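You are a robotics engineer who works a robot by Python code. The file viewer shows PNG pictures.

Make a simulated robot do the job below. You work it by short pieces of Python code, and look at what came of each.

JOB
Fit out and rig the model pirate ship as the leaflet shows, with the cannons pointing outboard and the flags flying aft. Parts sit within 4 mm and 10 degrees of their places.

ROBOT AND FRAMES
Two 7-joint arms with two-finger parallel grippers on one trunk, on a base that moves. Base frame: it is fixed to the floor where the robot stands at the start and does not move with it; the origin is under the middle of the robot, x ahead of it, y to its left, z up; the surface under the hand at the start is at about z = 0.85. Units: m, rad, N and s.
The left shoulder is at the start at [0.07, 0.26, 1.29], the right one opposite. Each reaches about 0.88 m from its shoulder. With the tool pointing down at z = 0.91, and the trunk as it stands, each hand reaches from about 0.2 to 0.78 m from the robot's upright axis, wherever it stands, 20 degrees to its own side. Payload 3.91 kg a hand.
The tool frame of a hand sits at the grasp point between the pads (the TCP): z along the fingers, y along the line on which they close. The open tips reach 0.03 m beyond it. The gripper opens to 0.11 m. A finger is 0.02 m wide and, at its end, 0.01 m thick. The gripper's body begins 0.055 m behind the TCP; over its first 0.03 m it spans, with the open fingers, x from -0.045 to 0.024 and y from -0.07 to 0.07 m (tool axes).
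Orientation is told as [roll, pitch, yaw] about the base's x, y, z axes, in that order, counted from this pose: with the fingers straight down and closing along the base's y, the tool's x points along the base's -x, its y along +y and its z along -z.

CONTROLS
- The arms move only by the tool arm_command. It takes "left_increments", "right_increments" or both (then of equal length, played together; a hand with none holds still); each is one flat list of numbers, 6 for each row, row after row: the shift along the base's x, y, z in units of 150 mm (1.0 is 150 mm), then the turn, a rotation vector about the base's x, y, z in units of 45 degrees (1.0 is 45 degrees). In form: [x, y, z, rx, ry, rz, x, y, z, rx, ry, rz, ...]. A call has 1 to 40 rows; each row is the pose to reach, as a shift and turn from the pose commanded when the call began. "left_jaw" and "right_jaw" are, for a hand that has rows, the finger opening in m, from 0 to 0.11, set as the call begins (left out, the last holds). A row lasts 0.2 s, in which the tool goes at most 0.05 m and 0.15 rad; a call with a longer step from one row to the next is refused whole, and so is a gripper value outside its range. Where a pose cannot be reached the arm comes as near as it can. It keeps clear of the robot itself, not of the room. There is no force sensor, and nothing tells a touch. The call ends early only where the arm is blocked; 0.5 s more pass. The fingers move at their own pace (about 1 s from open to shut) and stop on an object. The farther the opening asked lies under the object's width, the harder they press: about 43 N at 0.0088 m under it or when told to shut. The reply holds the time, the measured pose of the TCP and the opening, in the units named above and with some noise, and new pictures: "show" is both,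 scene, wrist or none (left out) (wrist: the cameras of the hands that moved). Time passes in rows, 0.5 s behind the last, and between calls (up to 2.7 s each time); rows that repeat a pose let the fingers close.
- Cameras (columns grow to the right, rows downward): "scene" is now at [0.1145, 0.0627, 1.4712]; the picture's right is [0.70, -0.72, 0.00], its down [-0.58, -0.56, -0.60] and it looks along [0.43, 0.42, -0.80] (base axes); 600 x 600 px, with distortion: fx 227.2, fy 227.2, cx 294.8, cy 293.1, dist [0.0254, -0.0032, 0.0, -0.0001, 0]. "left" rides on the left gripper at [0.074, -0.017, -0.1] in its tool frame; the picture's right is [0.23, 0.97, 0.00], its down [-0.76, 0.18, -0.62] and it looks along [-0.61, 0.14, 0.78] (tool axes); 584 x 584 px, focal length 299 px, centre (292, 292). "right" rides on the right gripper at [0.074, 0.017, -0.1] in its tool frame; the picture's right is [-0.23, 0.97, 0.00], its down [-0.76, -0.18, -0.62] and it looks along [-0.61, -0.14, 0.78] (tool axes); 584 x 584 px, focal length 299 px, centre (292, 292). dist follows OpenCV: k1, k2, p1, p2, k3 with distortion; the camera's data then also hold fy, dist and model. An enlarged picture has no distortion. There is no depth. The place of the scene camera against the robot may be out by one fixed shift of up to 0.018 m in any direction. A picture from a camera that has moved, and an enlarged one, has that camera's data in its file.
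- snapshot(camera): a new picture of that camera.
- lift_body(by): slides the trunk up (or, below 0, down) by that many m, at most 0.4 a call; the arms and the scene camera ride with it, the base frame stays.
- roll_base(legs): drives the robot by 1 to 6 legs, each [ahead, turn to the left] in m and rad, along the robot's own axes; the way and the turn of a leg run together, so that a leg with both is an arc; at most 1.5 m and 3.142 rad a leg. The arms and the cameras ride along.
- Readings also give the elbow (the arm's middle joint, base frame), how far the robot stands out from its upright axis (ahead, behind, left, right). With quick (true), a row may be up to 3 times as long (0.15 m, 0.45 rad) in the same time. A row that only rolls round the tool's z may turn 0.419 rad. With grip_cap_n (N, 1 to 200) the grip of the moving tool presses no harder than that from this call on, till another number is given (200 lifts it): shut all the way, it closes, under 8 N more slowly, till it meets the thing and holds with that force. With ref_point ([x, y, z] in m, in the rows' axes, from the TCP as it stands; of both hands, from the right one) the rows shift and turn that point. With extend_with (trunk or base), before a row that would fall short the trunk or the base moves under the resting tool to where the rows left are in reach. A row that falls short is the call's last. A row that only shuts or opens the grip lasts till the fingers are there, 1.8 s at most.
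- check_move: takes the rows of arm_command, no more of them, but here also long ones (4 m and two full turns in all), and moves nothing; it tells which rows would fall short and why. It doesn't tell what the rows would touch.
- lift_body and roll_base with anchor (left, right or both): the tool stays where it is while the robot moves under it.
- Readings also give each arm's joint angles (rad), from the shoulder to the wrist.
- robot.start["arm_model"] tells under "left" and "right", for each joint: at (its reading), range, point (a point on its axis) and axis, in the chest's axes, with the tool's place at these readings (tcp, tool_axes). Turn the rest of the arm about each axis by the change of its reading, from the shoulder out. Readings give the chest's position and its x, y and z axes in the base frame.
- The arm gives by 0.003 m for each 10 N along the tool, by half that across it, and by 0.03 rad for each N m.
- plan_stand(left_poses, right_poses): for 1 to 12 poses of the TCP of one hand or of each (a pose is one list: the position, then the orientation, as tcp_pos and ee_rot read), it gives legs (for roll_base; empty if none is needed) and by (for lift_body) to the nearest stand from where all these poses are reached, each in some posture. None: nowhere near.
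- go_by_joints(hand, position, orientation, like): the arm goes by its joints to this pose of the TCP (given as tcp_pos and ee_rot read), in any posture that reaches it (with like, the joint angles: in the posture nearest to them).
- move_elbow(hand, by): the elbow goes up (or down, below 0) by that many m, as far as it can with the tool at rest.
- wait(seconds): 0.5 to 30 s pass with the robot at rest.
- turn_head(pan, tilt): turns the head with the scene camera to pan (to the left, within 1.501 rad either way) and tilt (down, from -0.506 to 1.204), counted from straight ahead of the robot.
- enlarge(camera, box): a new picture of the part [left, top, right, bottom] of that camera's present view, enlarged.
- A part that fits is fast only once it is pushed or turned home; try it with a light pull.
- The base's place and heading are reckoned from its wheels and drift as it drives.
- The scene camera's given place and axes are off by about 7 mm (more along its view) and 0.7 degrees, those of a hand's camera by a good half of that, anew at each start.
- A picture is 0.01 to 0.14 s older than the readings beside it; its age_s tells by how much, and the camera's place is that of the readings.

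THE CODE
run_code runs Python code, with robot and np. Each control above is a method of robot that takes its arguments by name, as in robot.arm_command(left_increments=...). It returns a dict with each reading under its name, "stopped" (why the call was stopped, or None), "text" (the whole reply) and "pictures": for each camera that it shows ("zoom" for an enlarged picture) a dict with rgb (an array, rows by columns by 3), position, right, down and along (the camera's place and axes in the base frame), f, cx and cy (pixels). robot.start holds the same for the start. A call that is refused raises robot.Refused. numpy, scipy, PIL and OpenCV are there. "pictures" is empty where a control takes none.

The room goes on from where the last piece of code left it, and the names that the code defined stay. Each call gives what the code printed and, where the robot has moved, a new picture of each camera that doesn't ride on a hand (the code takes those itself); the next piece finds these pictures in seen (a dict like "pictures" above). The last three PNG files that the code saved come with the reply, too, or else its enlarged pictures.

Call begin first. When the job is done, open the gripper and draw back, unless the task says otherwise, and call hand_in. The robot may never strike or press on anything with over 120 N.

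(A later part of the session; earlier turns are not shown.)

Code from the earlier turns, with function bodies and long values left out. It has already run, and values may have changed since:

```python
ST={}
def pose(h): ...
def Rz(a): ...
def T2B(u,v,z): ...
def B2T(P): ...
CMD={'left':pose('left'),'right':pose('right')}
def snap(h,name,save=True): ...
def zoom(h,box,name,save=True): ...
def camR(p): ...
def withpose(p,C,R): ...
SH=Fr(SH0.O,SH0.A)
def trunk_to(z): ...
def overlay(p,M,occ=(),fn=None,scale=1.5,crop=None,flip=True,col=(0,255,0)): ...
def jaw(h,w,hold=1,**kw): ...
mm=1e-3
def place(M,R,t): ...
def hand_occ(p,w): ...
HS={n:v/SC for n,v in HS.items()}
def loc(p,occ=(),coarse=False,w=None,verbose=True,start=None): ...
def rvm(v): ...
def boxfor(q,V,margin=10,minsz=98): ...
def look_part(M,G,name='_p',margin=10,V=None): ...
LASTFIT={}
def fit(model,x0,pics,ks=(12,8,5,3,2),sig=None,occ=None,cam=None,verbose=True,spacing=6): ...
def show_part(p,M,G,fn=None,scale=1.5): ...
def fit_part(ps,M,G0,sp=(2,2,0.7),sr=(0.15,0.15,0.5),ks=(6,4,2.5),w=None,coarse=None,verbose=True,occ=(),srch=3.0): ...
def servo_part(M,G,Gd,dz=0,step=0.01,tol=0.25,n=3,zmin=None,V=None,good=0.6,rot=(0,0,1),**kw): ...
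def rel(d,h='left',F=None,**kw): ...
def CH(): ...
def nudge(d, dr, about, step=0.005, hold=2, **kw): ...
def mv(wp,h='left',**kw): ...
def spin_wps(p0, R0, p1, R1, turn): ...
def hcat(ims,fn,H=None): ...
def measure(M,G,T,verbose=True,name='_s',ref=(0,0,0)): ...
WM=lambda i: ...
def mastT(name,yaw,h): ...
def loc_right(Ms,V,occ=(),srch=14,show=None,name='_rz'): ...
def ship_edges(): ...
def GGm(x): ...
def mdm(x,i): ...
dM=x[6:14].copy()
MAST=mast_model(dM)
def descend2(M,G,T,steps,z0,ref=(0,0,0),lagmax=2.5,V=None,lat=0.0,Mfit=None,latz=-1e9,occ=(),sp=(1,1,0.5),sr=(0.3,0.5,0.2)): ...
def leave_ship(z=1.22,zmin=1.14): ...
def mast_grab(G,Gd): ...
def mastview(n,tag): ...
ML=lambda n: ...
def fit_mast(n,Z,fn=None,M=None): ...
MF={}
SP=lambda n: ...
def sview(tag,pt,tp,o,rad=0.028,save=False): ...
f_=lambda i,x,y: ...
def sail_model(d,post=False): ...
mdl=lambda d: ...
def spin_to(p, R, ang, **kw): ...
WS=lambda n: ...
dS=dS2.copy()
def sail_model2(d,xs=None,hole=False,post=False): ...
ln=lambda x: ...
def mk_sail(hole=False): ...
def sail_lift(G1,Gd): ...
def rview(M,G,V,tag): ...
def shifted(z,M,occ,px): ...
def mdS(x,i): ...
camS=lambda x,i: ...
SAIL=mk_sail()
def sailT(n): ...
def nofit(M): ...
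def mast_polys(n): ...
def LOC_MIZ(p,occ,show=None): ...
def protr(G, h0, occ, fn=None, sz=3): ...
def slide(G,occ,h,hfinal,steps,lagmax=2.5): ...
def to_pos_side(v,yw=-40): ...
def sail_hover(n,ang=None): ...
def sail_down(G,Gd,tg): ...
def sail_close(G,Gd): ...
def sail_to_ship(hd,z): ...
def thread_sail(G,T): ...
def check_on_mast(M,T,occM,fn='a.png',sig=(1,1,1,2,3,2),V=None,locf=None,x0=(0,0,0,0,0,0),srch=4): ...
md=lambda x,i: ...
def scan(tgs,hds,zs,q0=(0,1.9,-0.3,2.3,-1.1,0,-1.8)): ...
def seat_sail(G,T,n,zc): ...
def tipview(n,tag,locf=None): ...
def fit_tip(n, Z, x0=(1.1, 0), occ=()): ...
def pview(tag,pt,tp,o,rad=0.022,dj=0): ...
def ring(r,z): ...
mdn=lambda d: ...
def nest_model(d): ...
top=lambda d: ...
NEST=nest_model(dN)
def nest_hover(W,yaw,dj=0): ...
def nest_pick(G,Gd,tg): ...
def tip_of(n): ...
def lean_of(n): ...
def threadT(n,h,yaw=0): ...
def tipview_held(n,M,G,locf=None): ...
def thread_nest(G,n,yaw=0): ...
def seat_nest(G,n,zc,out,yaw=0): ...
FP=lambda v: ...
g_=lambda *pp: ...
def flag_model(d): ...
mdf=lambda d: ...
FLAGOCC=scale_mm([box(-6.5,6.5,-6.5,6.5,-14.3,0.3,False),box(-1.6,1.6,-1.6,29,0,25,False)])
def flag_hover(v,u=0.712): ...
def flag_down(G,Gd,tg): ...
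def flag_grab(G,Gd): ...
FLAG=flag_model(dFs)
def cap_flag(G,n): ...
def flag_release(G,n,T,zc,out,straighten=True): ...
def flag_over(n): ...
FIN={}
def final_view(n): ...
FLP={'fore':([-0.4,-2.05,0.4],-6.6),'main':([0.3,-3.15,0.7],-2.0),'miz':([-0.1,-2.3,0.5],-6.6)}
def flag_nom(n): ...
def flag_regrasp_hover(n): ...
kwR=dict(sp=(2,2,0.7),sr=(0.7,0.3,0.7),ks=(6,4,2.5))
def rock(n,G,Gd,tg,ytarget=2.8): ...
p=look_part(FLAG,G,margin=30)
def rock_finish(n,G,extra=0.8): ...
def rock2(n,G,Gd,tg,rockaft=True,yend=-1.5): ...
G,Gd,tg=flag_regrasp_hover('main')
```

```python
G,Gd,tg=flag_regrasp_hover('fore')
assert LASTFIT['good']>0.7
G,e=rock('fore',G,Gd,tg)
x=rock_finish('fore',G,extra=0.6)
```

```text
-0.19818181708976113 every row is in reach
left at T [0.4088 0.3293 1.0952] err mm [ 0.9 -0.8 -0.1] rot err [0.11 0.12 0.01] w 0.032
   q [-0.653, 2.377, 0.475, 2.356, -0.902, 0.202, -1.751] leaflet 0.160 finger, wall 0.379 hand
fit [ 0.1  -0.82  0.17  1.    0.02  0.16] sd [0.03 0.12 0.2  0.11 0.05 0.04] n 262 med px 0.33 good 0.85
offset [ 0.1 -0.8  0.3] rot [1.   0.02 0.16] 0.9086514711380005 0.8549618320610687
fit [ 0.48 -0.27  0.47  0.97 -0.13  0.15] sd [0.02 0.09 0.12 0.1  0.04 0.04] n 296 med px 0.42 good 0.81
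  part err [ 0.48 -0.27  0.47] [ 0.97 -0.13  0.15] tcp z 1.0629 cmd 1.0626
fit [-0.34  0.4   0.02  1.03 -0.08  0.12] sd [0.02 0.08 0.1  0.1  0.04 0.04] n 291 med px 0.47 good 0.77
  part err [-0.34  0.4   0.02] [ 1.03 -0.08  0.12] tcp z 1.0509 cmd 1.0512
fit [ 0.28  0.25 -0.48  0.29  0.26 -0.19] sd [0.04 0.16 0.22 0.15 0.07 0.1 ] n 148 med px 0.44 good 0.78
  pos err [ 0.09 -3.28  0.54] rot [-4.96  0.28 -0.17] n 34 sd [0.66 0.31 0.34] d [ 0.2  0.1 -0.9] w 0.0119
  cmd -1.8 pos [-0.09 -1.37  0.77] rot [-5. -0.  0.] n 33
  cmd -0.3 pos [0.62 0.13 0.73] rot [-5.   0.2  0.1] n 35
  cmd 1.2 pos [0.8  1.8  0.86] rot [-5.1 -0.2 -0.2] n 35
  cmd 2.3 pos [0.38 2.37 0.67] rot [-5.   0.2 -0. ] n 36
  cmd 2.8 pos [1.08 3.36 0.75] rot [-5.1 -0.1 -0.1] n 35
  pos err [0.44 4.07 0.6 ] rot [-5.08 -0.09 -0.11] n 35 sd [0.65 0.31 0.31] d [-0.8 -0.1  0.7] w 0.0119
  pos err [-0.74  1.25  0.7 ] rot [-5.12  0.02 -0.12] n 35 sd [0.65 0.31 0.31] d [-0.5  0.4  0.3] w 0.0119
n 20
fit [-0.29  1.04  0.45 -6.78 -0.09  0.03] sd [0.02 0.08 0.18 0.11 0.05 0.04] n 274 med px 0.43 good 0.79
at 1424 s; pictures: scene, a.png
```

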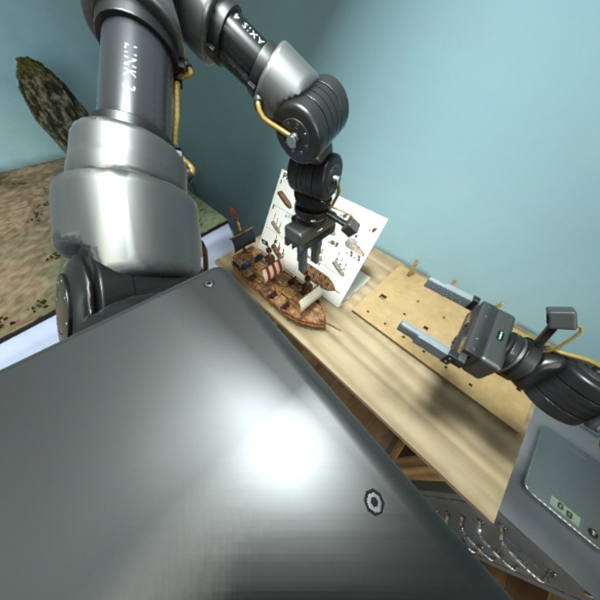

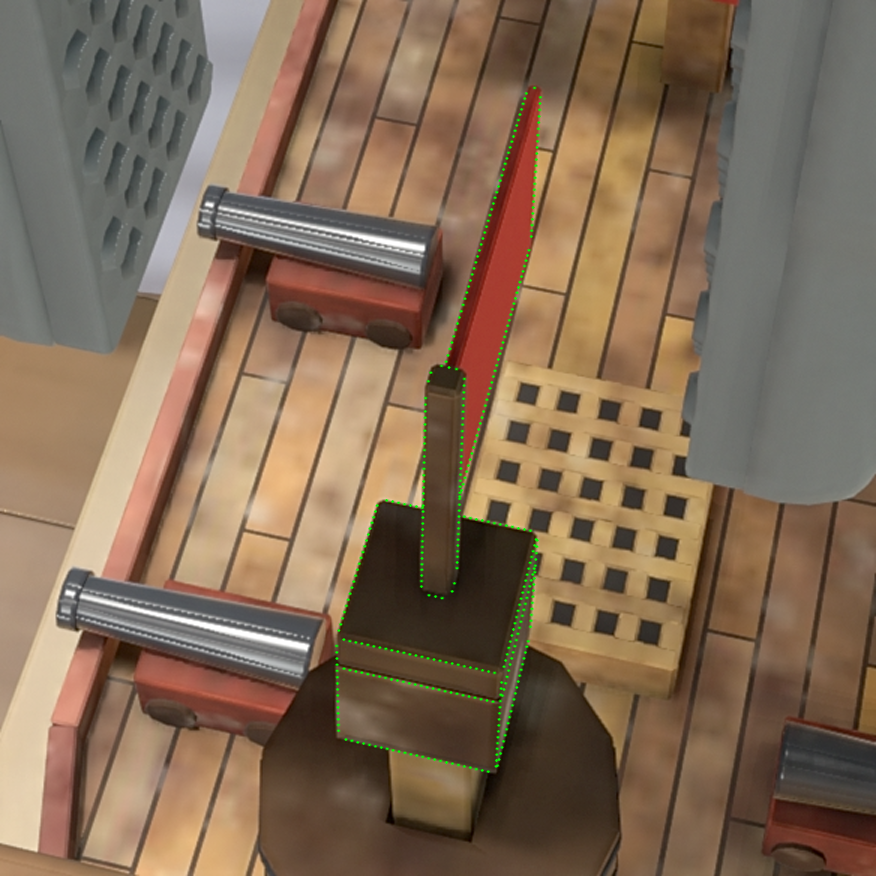

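```python
mv([(SH.w([0,-0.16,0.25]),CMD['left'][1])],verbose=False)
mv(spin_wps(*CMD['left'],SH.w([0,-0.16,0.25]),SH.rot(180,-10),90),hold=2,jaw=0.11)
def final_view(n):
    p=snap('left','_s',save=False); q=loc(p,coarse=True,verbose=False); q=loc(p,start=q,verbose=False)
    z0=MF[n][0]; V=np.array([z0+[0,-0.02,0.09],z0+[0,0.03,0.185]])
    z=zoom('left',boxfor(q,V,12),'_f',save=False); z=withpose(z,q['position'],camR(q)); oc=hand_occ(z,ST['left_gripper_width']); print(n,'fix n',q['n'])
    c=np.array([HS[n][0],HS[n][1],z0[2]]); allM=[]
    parts=[('flag',FLAG,(c+[0,0,(dM[7]+3.2)*mm],np.eye(3)),[0,0.5,0.4,-7.5,0,0],[0.5,3,0.3,4,0.5,1])]
    if n!='miz': parts.append(('nest',NEST[:1]+NEST[2:],(c+[0,0,(dM[1]+dM[3]+dS[1]+12)*mm],np.eye(3)),[0,-0.7,0,1.5,0,0],[0.5,3,0.3,2,0.5,1]))
    parts.append(('sail',SAIL[:2],(c+[0,0,(dM[1]+dM[3]+dS[1])*mm],Rz(np.pi/2)),[0,-0.6,0,2,0,0],[0.5,3,0.3,2,0.5,1]))
    occl=list(oc)+nofit(place(MAST[2:3],MF[n][1],MF[n][0]))
    for nm,M,T0,x0,sg in parts:
        md=lambda x,i:place(M,rvm(x[3:6])@T0[1],T0[0]+np.array(x[:3])*mm)
        oo=occl if nm!='flag' else oc
        x=fit(md,x0,[z],ks=(12,8,5,3,2),sig=sg,occ=lambda x,i:oo,verbose=False); print('  ',nm,np.round(x,2),'good',round(LASTFIT['good'],2)); allM+=md(x,0); occl=occl+nofit(md(x,0))
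    FIN[n]=overlay(z,allM,oc,scale=1.1); return q
final_view('fore')
mv([(SH.w([0,0,0.25]),SH.rot(180,-10))],hold=2); q=final_view('main')
za=zoom('left',boxfor(q,[[-0.06,-0.14,0],[0.06,-0.14,0],[-0.06,0.0,0.02],[0.06,0,0]],4),'_a',save=False); zb=zoom('left',boxfor(q,[[-0.06,0.16,0.03],[0.06,0.16,0.03],[-0.06,0.02,0.02],[0.06,0.02,0]],4),'_b',save=False)
hcat([overlay(za,None),overlay(zb,None)],'b.png',900)
mv([(SH.w([0,0.02,0.28]),SH.rot(180,-10)),(SH.w([0,0.15,0.28]),SH.rot(180,-10))],hold=2); final_view('miz')
hcat([FIN[n] for n in ('fore','main','miz')],'a.png',640)
```

```text
left at T [0.4092 0.3316 1.1359] err mm [ 1.  -1.2 -0.3] rot err [ 0.23 -0.2   0.34] w 0.1099
   q [-0.656, 2.354, 0.618, 2.224, -1.089, 0.511, -0.271] leaflet 0.158 hand, wall 0.317 hand
fore fix n 156
   flag [-0.18  0.96  0.5  -7.27  0.17  0.19] good 0.92
   nest [ 0.27 -0.54  0.74  0.35  1.78  0.36] good 0.55
   sail [-0.33 -0.92  0.03  3.08  0.21 -0.01] good 0.91
left at T [0.4061 0.495  1.1379] err mm [0.9 2.2 1.7] rot err [-0.17  0.14  0.18] w 0.1099
   q [-0.403, 2.199, 0.171, 1.955, -1.208, 0.536, -0.871] leaflet 0.158 hand, wall 0.320 hand
main fix n 233
   flag [-0.24 -0.27  0.49 -6.84  0.01  0.13] good 0.92
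   nest [ 0.13 -1.72  0.26  1.79  0.36  0.21] good 0.75
   sail [-0.15 -1.72  0.    2.92  0.11 -0.02] good 1.0
left at T [0.4039 0.6419 1.1655] err mm [ 1.6 -0.9 -0.7] rot err [0.06 0.03 0.14] w 0.1099
   q [-0.396, 2.257, -0.168, 1.475, -1.192, 0.721, -1.422] leaflet 0.177 hand, wall 0.322 hand
miz fix n 168
   flag [-0.12 -0.36  0.7  -7.   -0.13  0.1 ] good 0.88
   sail [ 0.37 -1.52  0.6   2.13 -1.75  0.13] good 0.8
at 1432 s; pictures: scene, b.png, a.png
```

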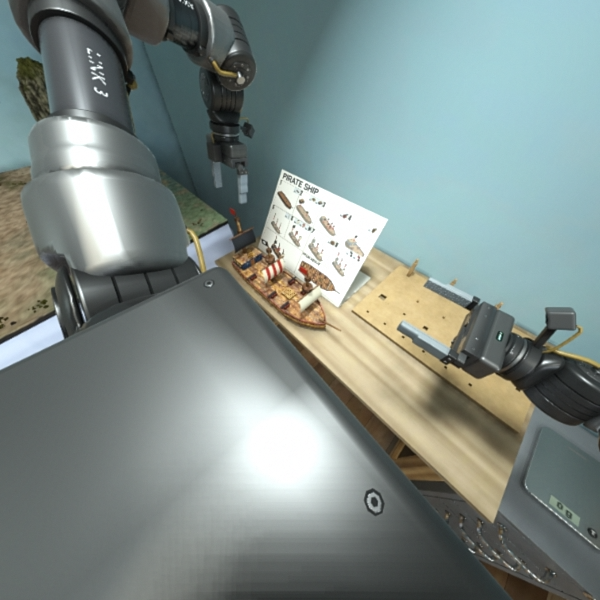

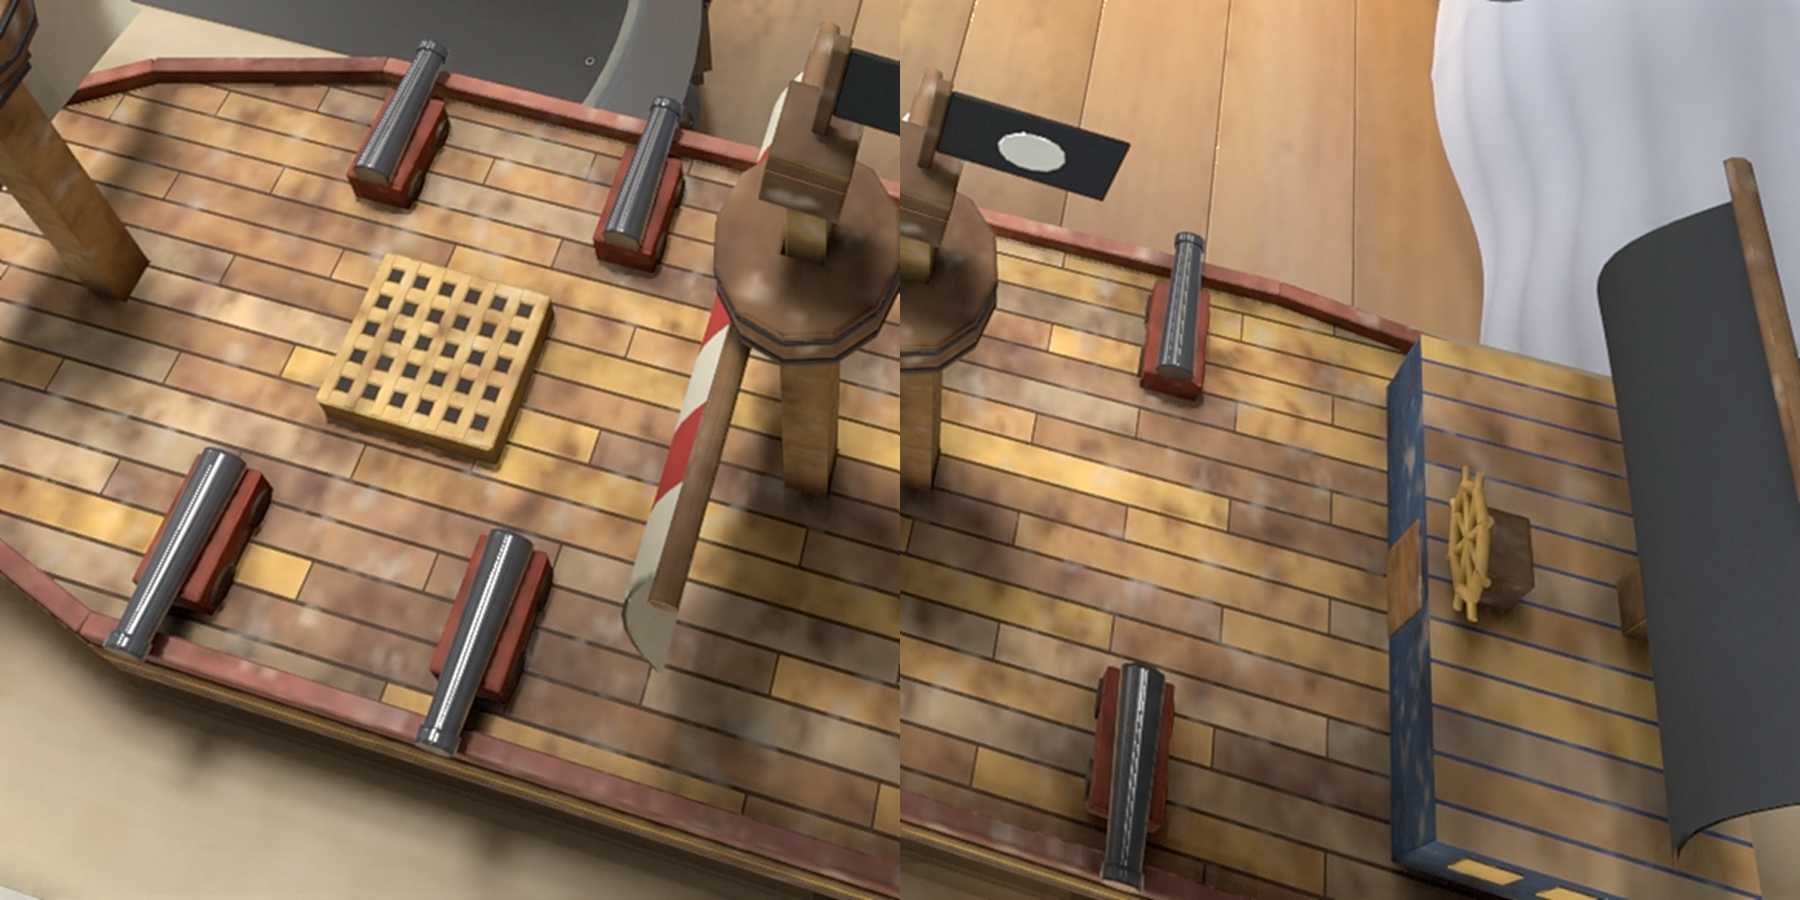

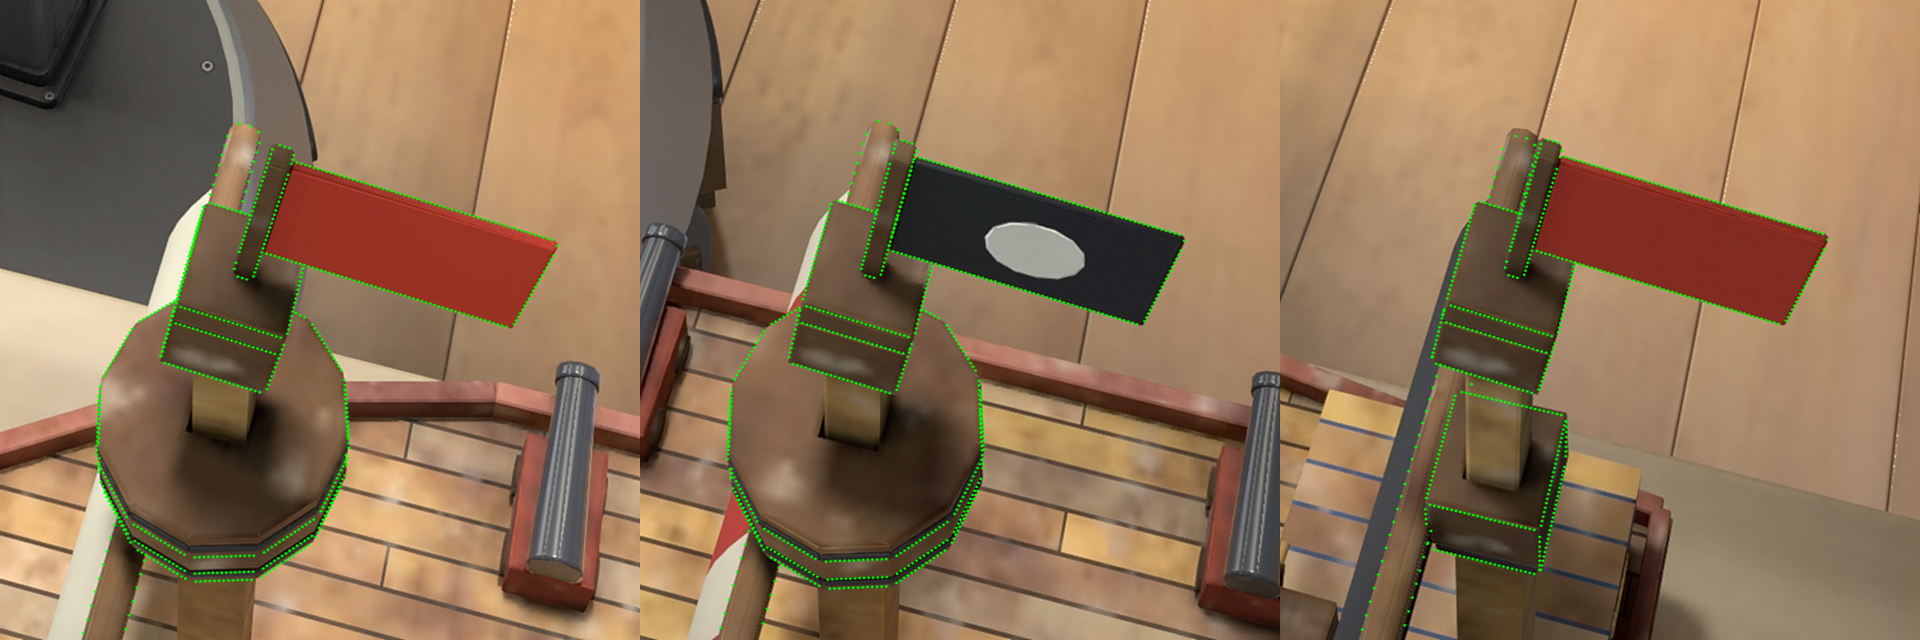

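```python
P,R=CMD['left']
mv([(np.r_[P[:2],1.25],R),(T2B(0.46,0.32,1.36),R)])
zoom('scene',[205,160,395,350],'a'); print(ST['left_gripper_width'],ST['right_gripper_width'])
```

```text
Traceback (most recent call last):
  File "code221", line 3, in <module>
    mv([(np.r_[P[:2],1.25],R),(T2B(0.46,0.32,1.36),R)])
    ~~^^^^^^^^^^^^^^^^^^^^^^^^^^^^^^^^^^^^^^^^^^^^^^^^^
  File "code66", line 9, in mv
    need(h,wp); r=path(h,wp,**kw)
    ~~~~^^^^^^
  File "code66", line 7, in need
    if 'every row' not in t: raise RuntimeError(t)
                             ^^^^^^^^^^^^^^^^^^^^^
RuntimeError: left hand would fall short: row 8, 9 (row 8: joint 2, 5 at its end (1 is at the shoulder); short by 0.051 m and 0.0 rad; another posture of the arm reaches the last pose; with extend_with the robot looks for a place from which the rows are in reach)
at 1432 s; pictures: scene
```

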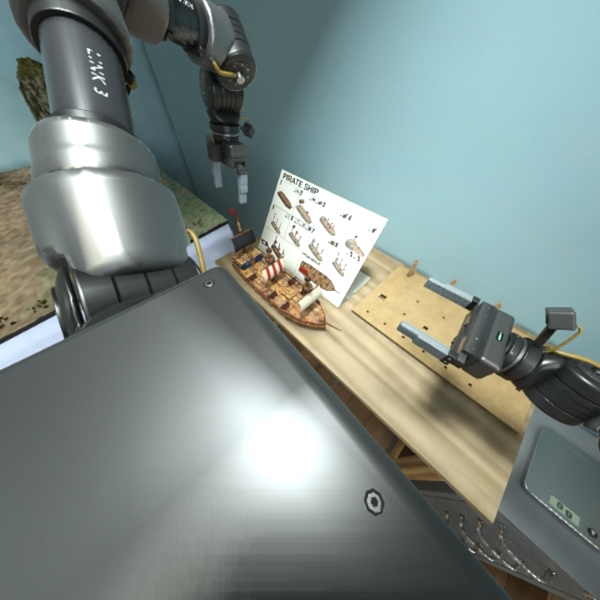

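```python
P,R=CMD['left']
mv([(np.r_[P[:2],1.21],R),(CH().w([0.37,0.42,1.25]),R)])
trunk_to(1.38); print(B2T(pose('left')[0]),B2T(pose('right')[0]))
zoom('scene',[205,190,385,370],'a'); print(ST['left_gripper_width'],ST['right_gripper_width'])
```

```text
left at T [0.3992 0.3951 1.2482] err mm [ 0.3  2.1 -1.8] rot err [0.05 0.09 0.14] w 0.1099
   q [-0.258, 2.443, 0.326, 2.075, -1.168, 0.827, -0.609] leaflet 0.247 hand, wall 0.327 hand
chest [0.0028, 0.0004, 1.3781] None
[0.4001 0.3937 1.3375] [0.4285 0.0634 1.2337]
0.1099 0.1102
at 1436 s; pictures: scene, a.png
```

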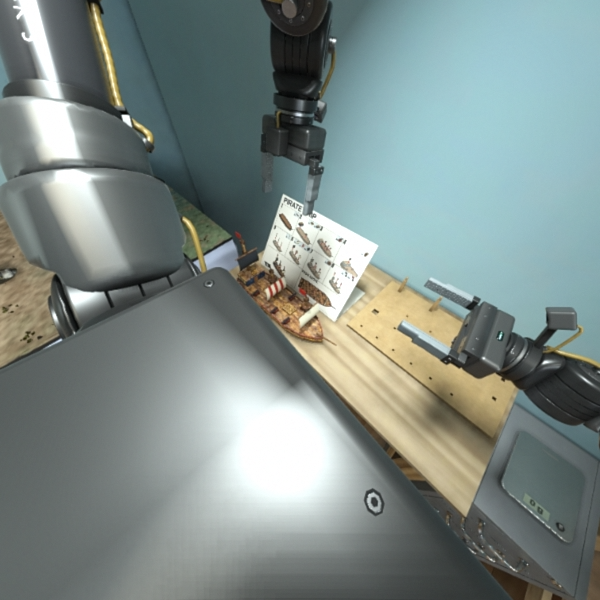

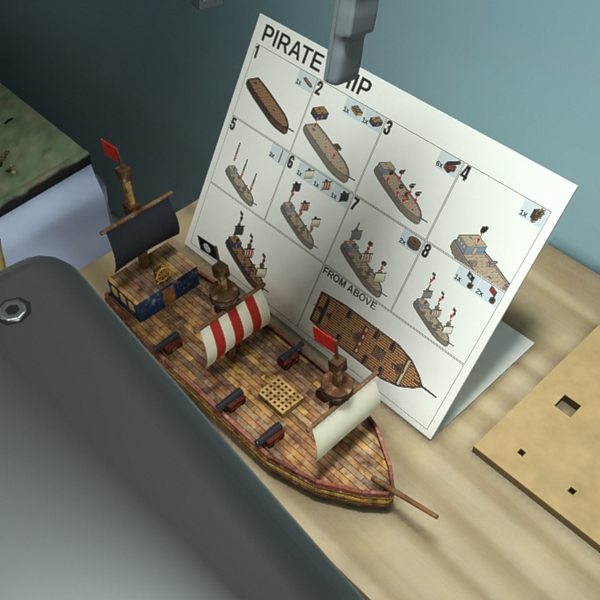

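Request:
hand_in()

```text
Handed in.
```

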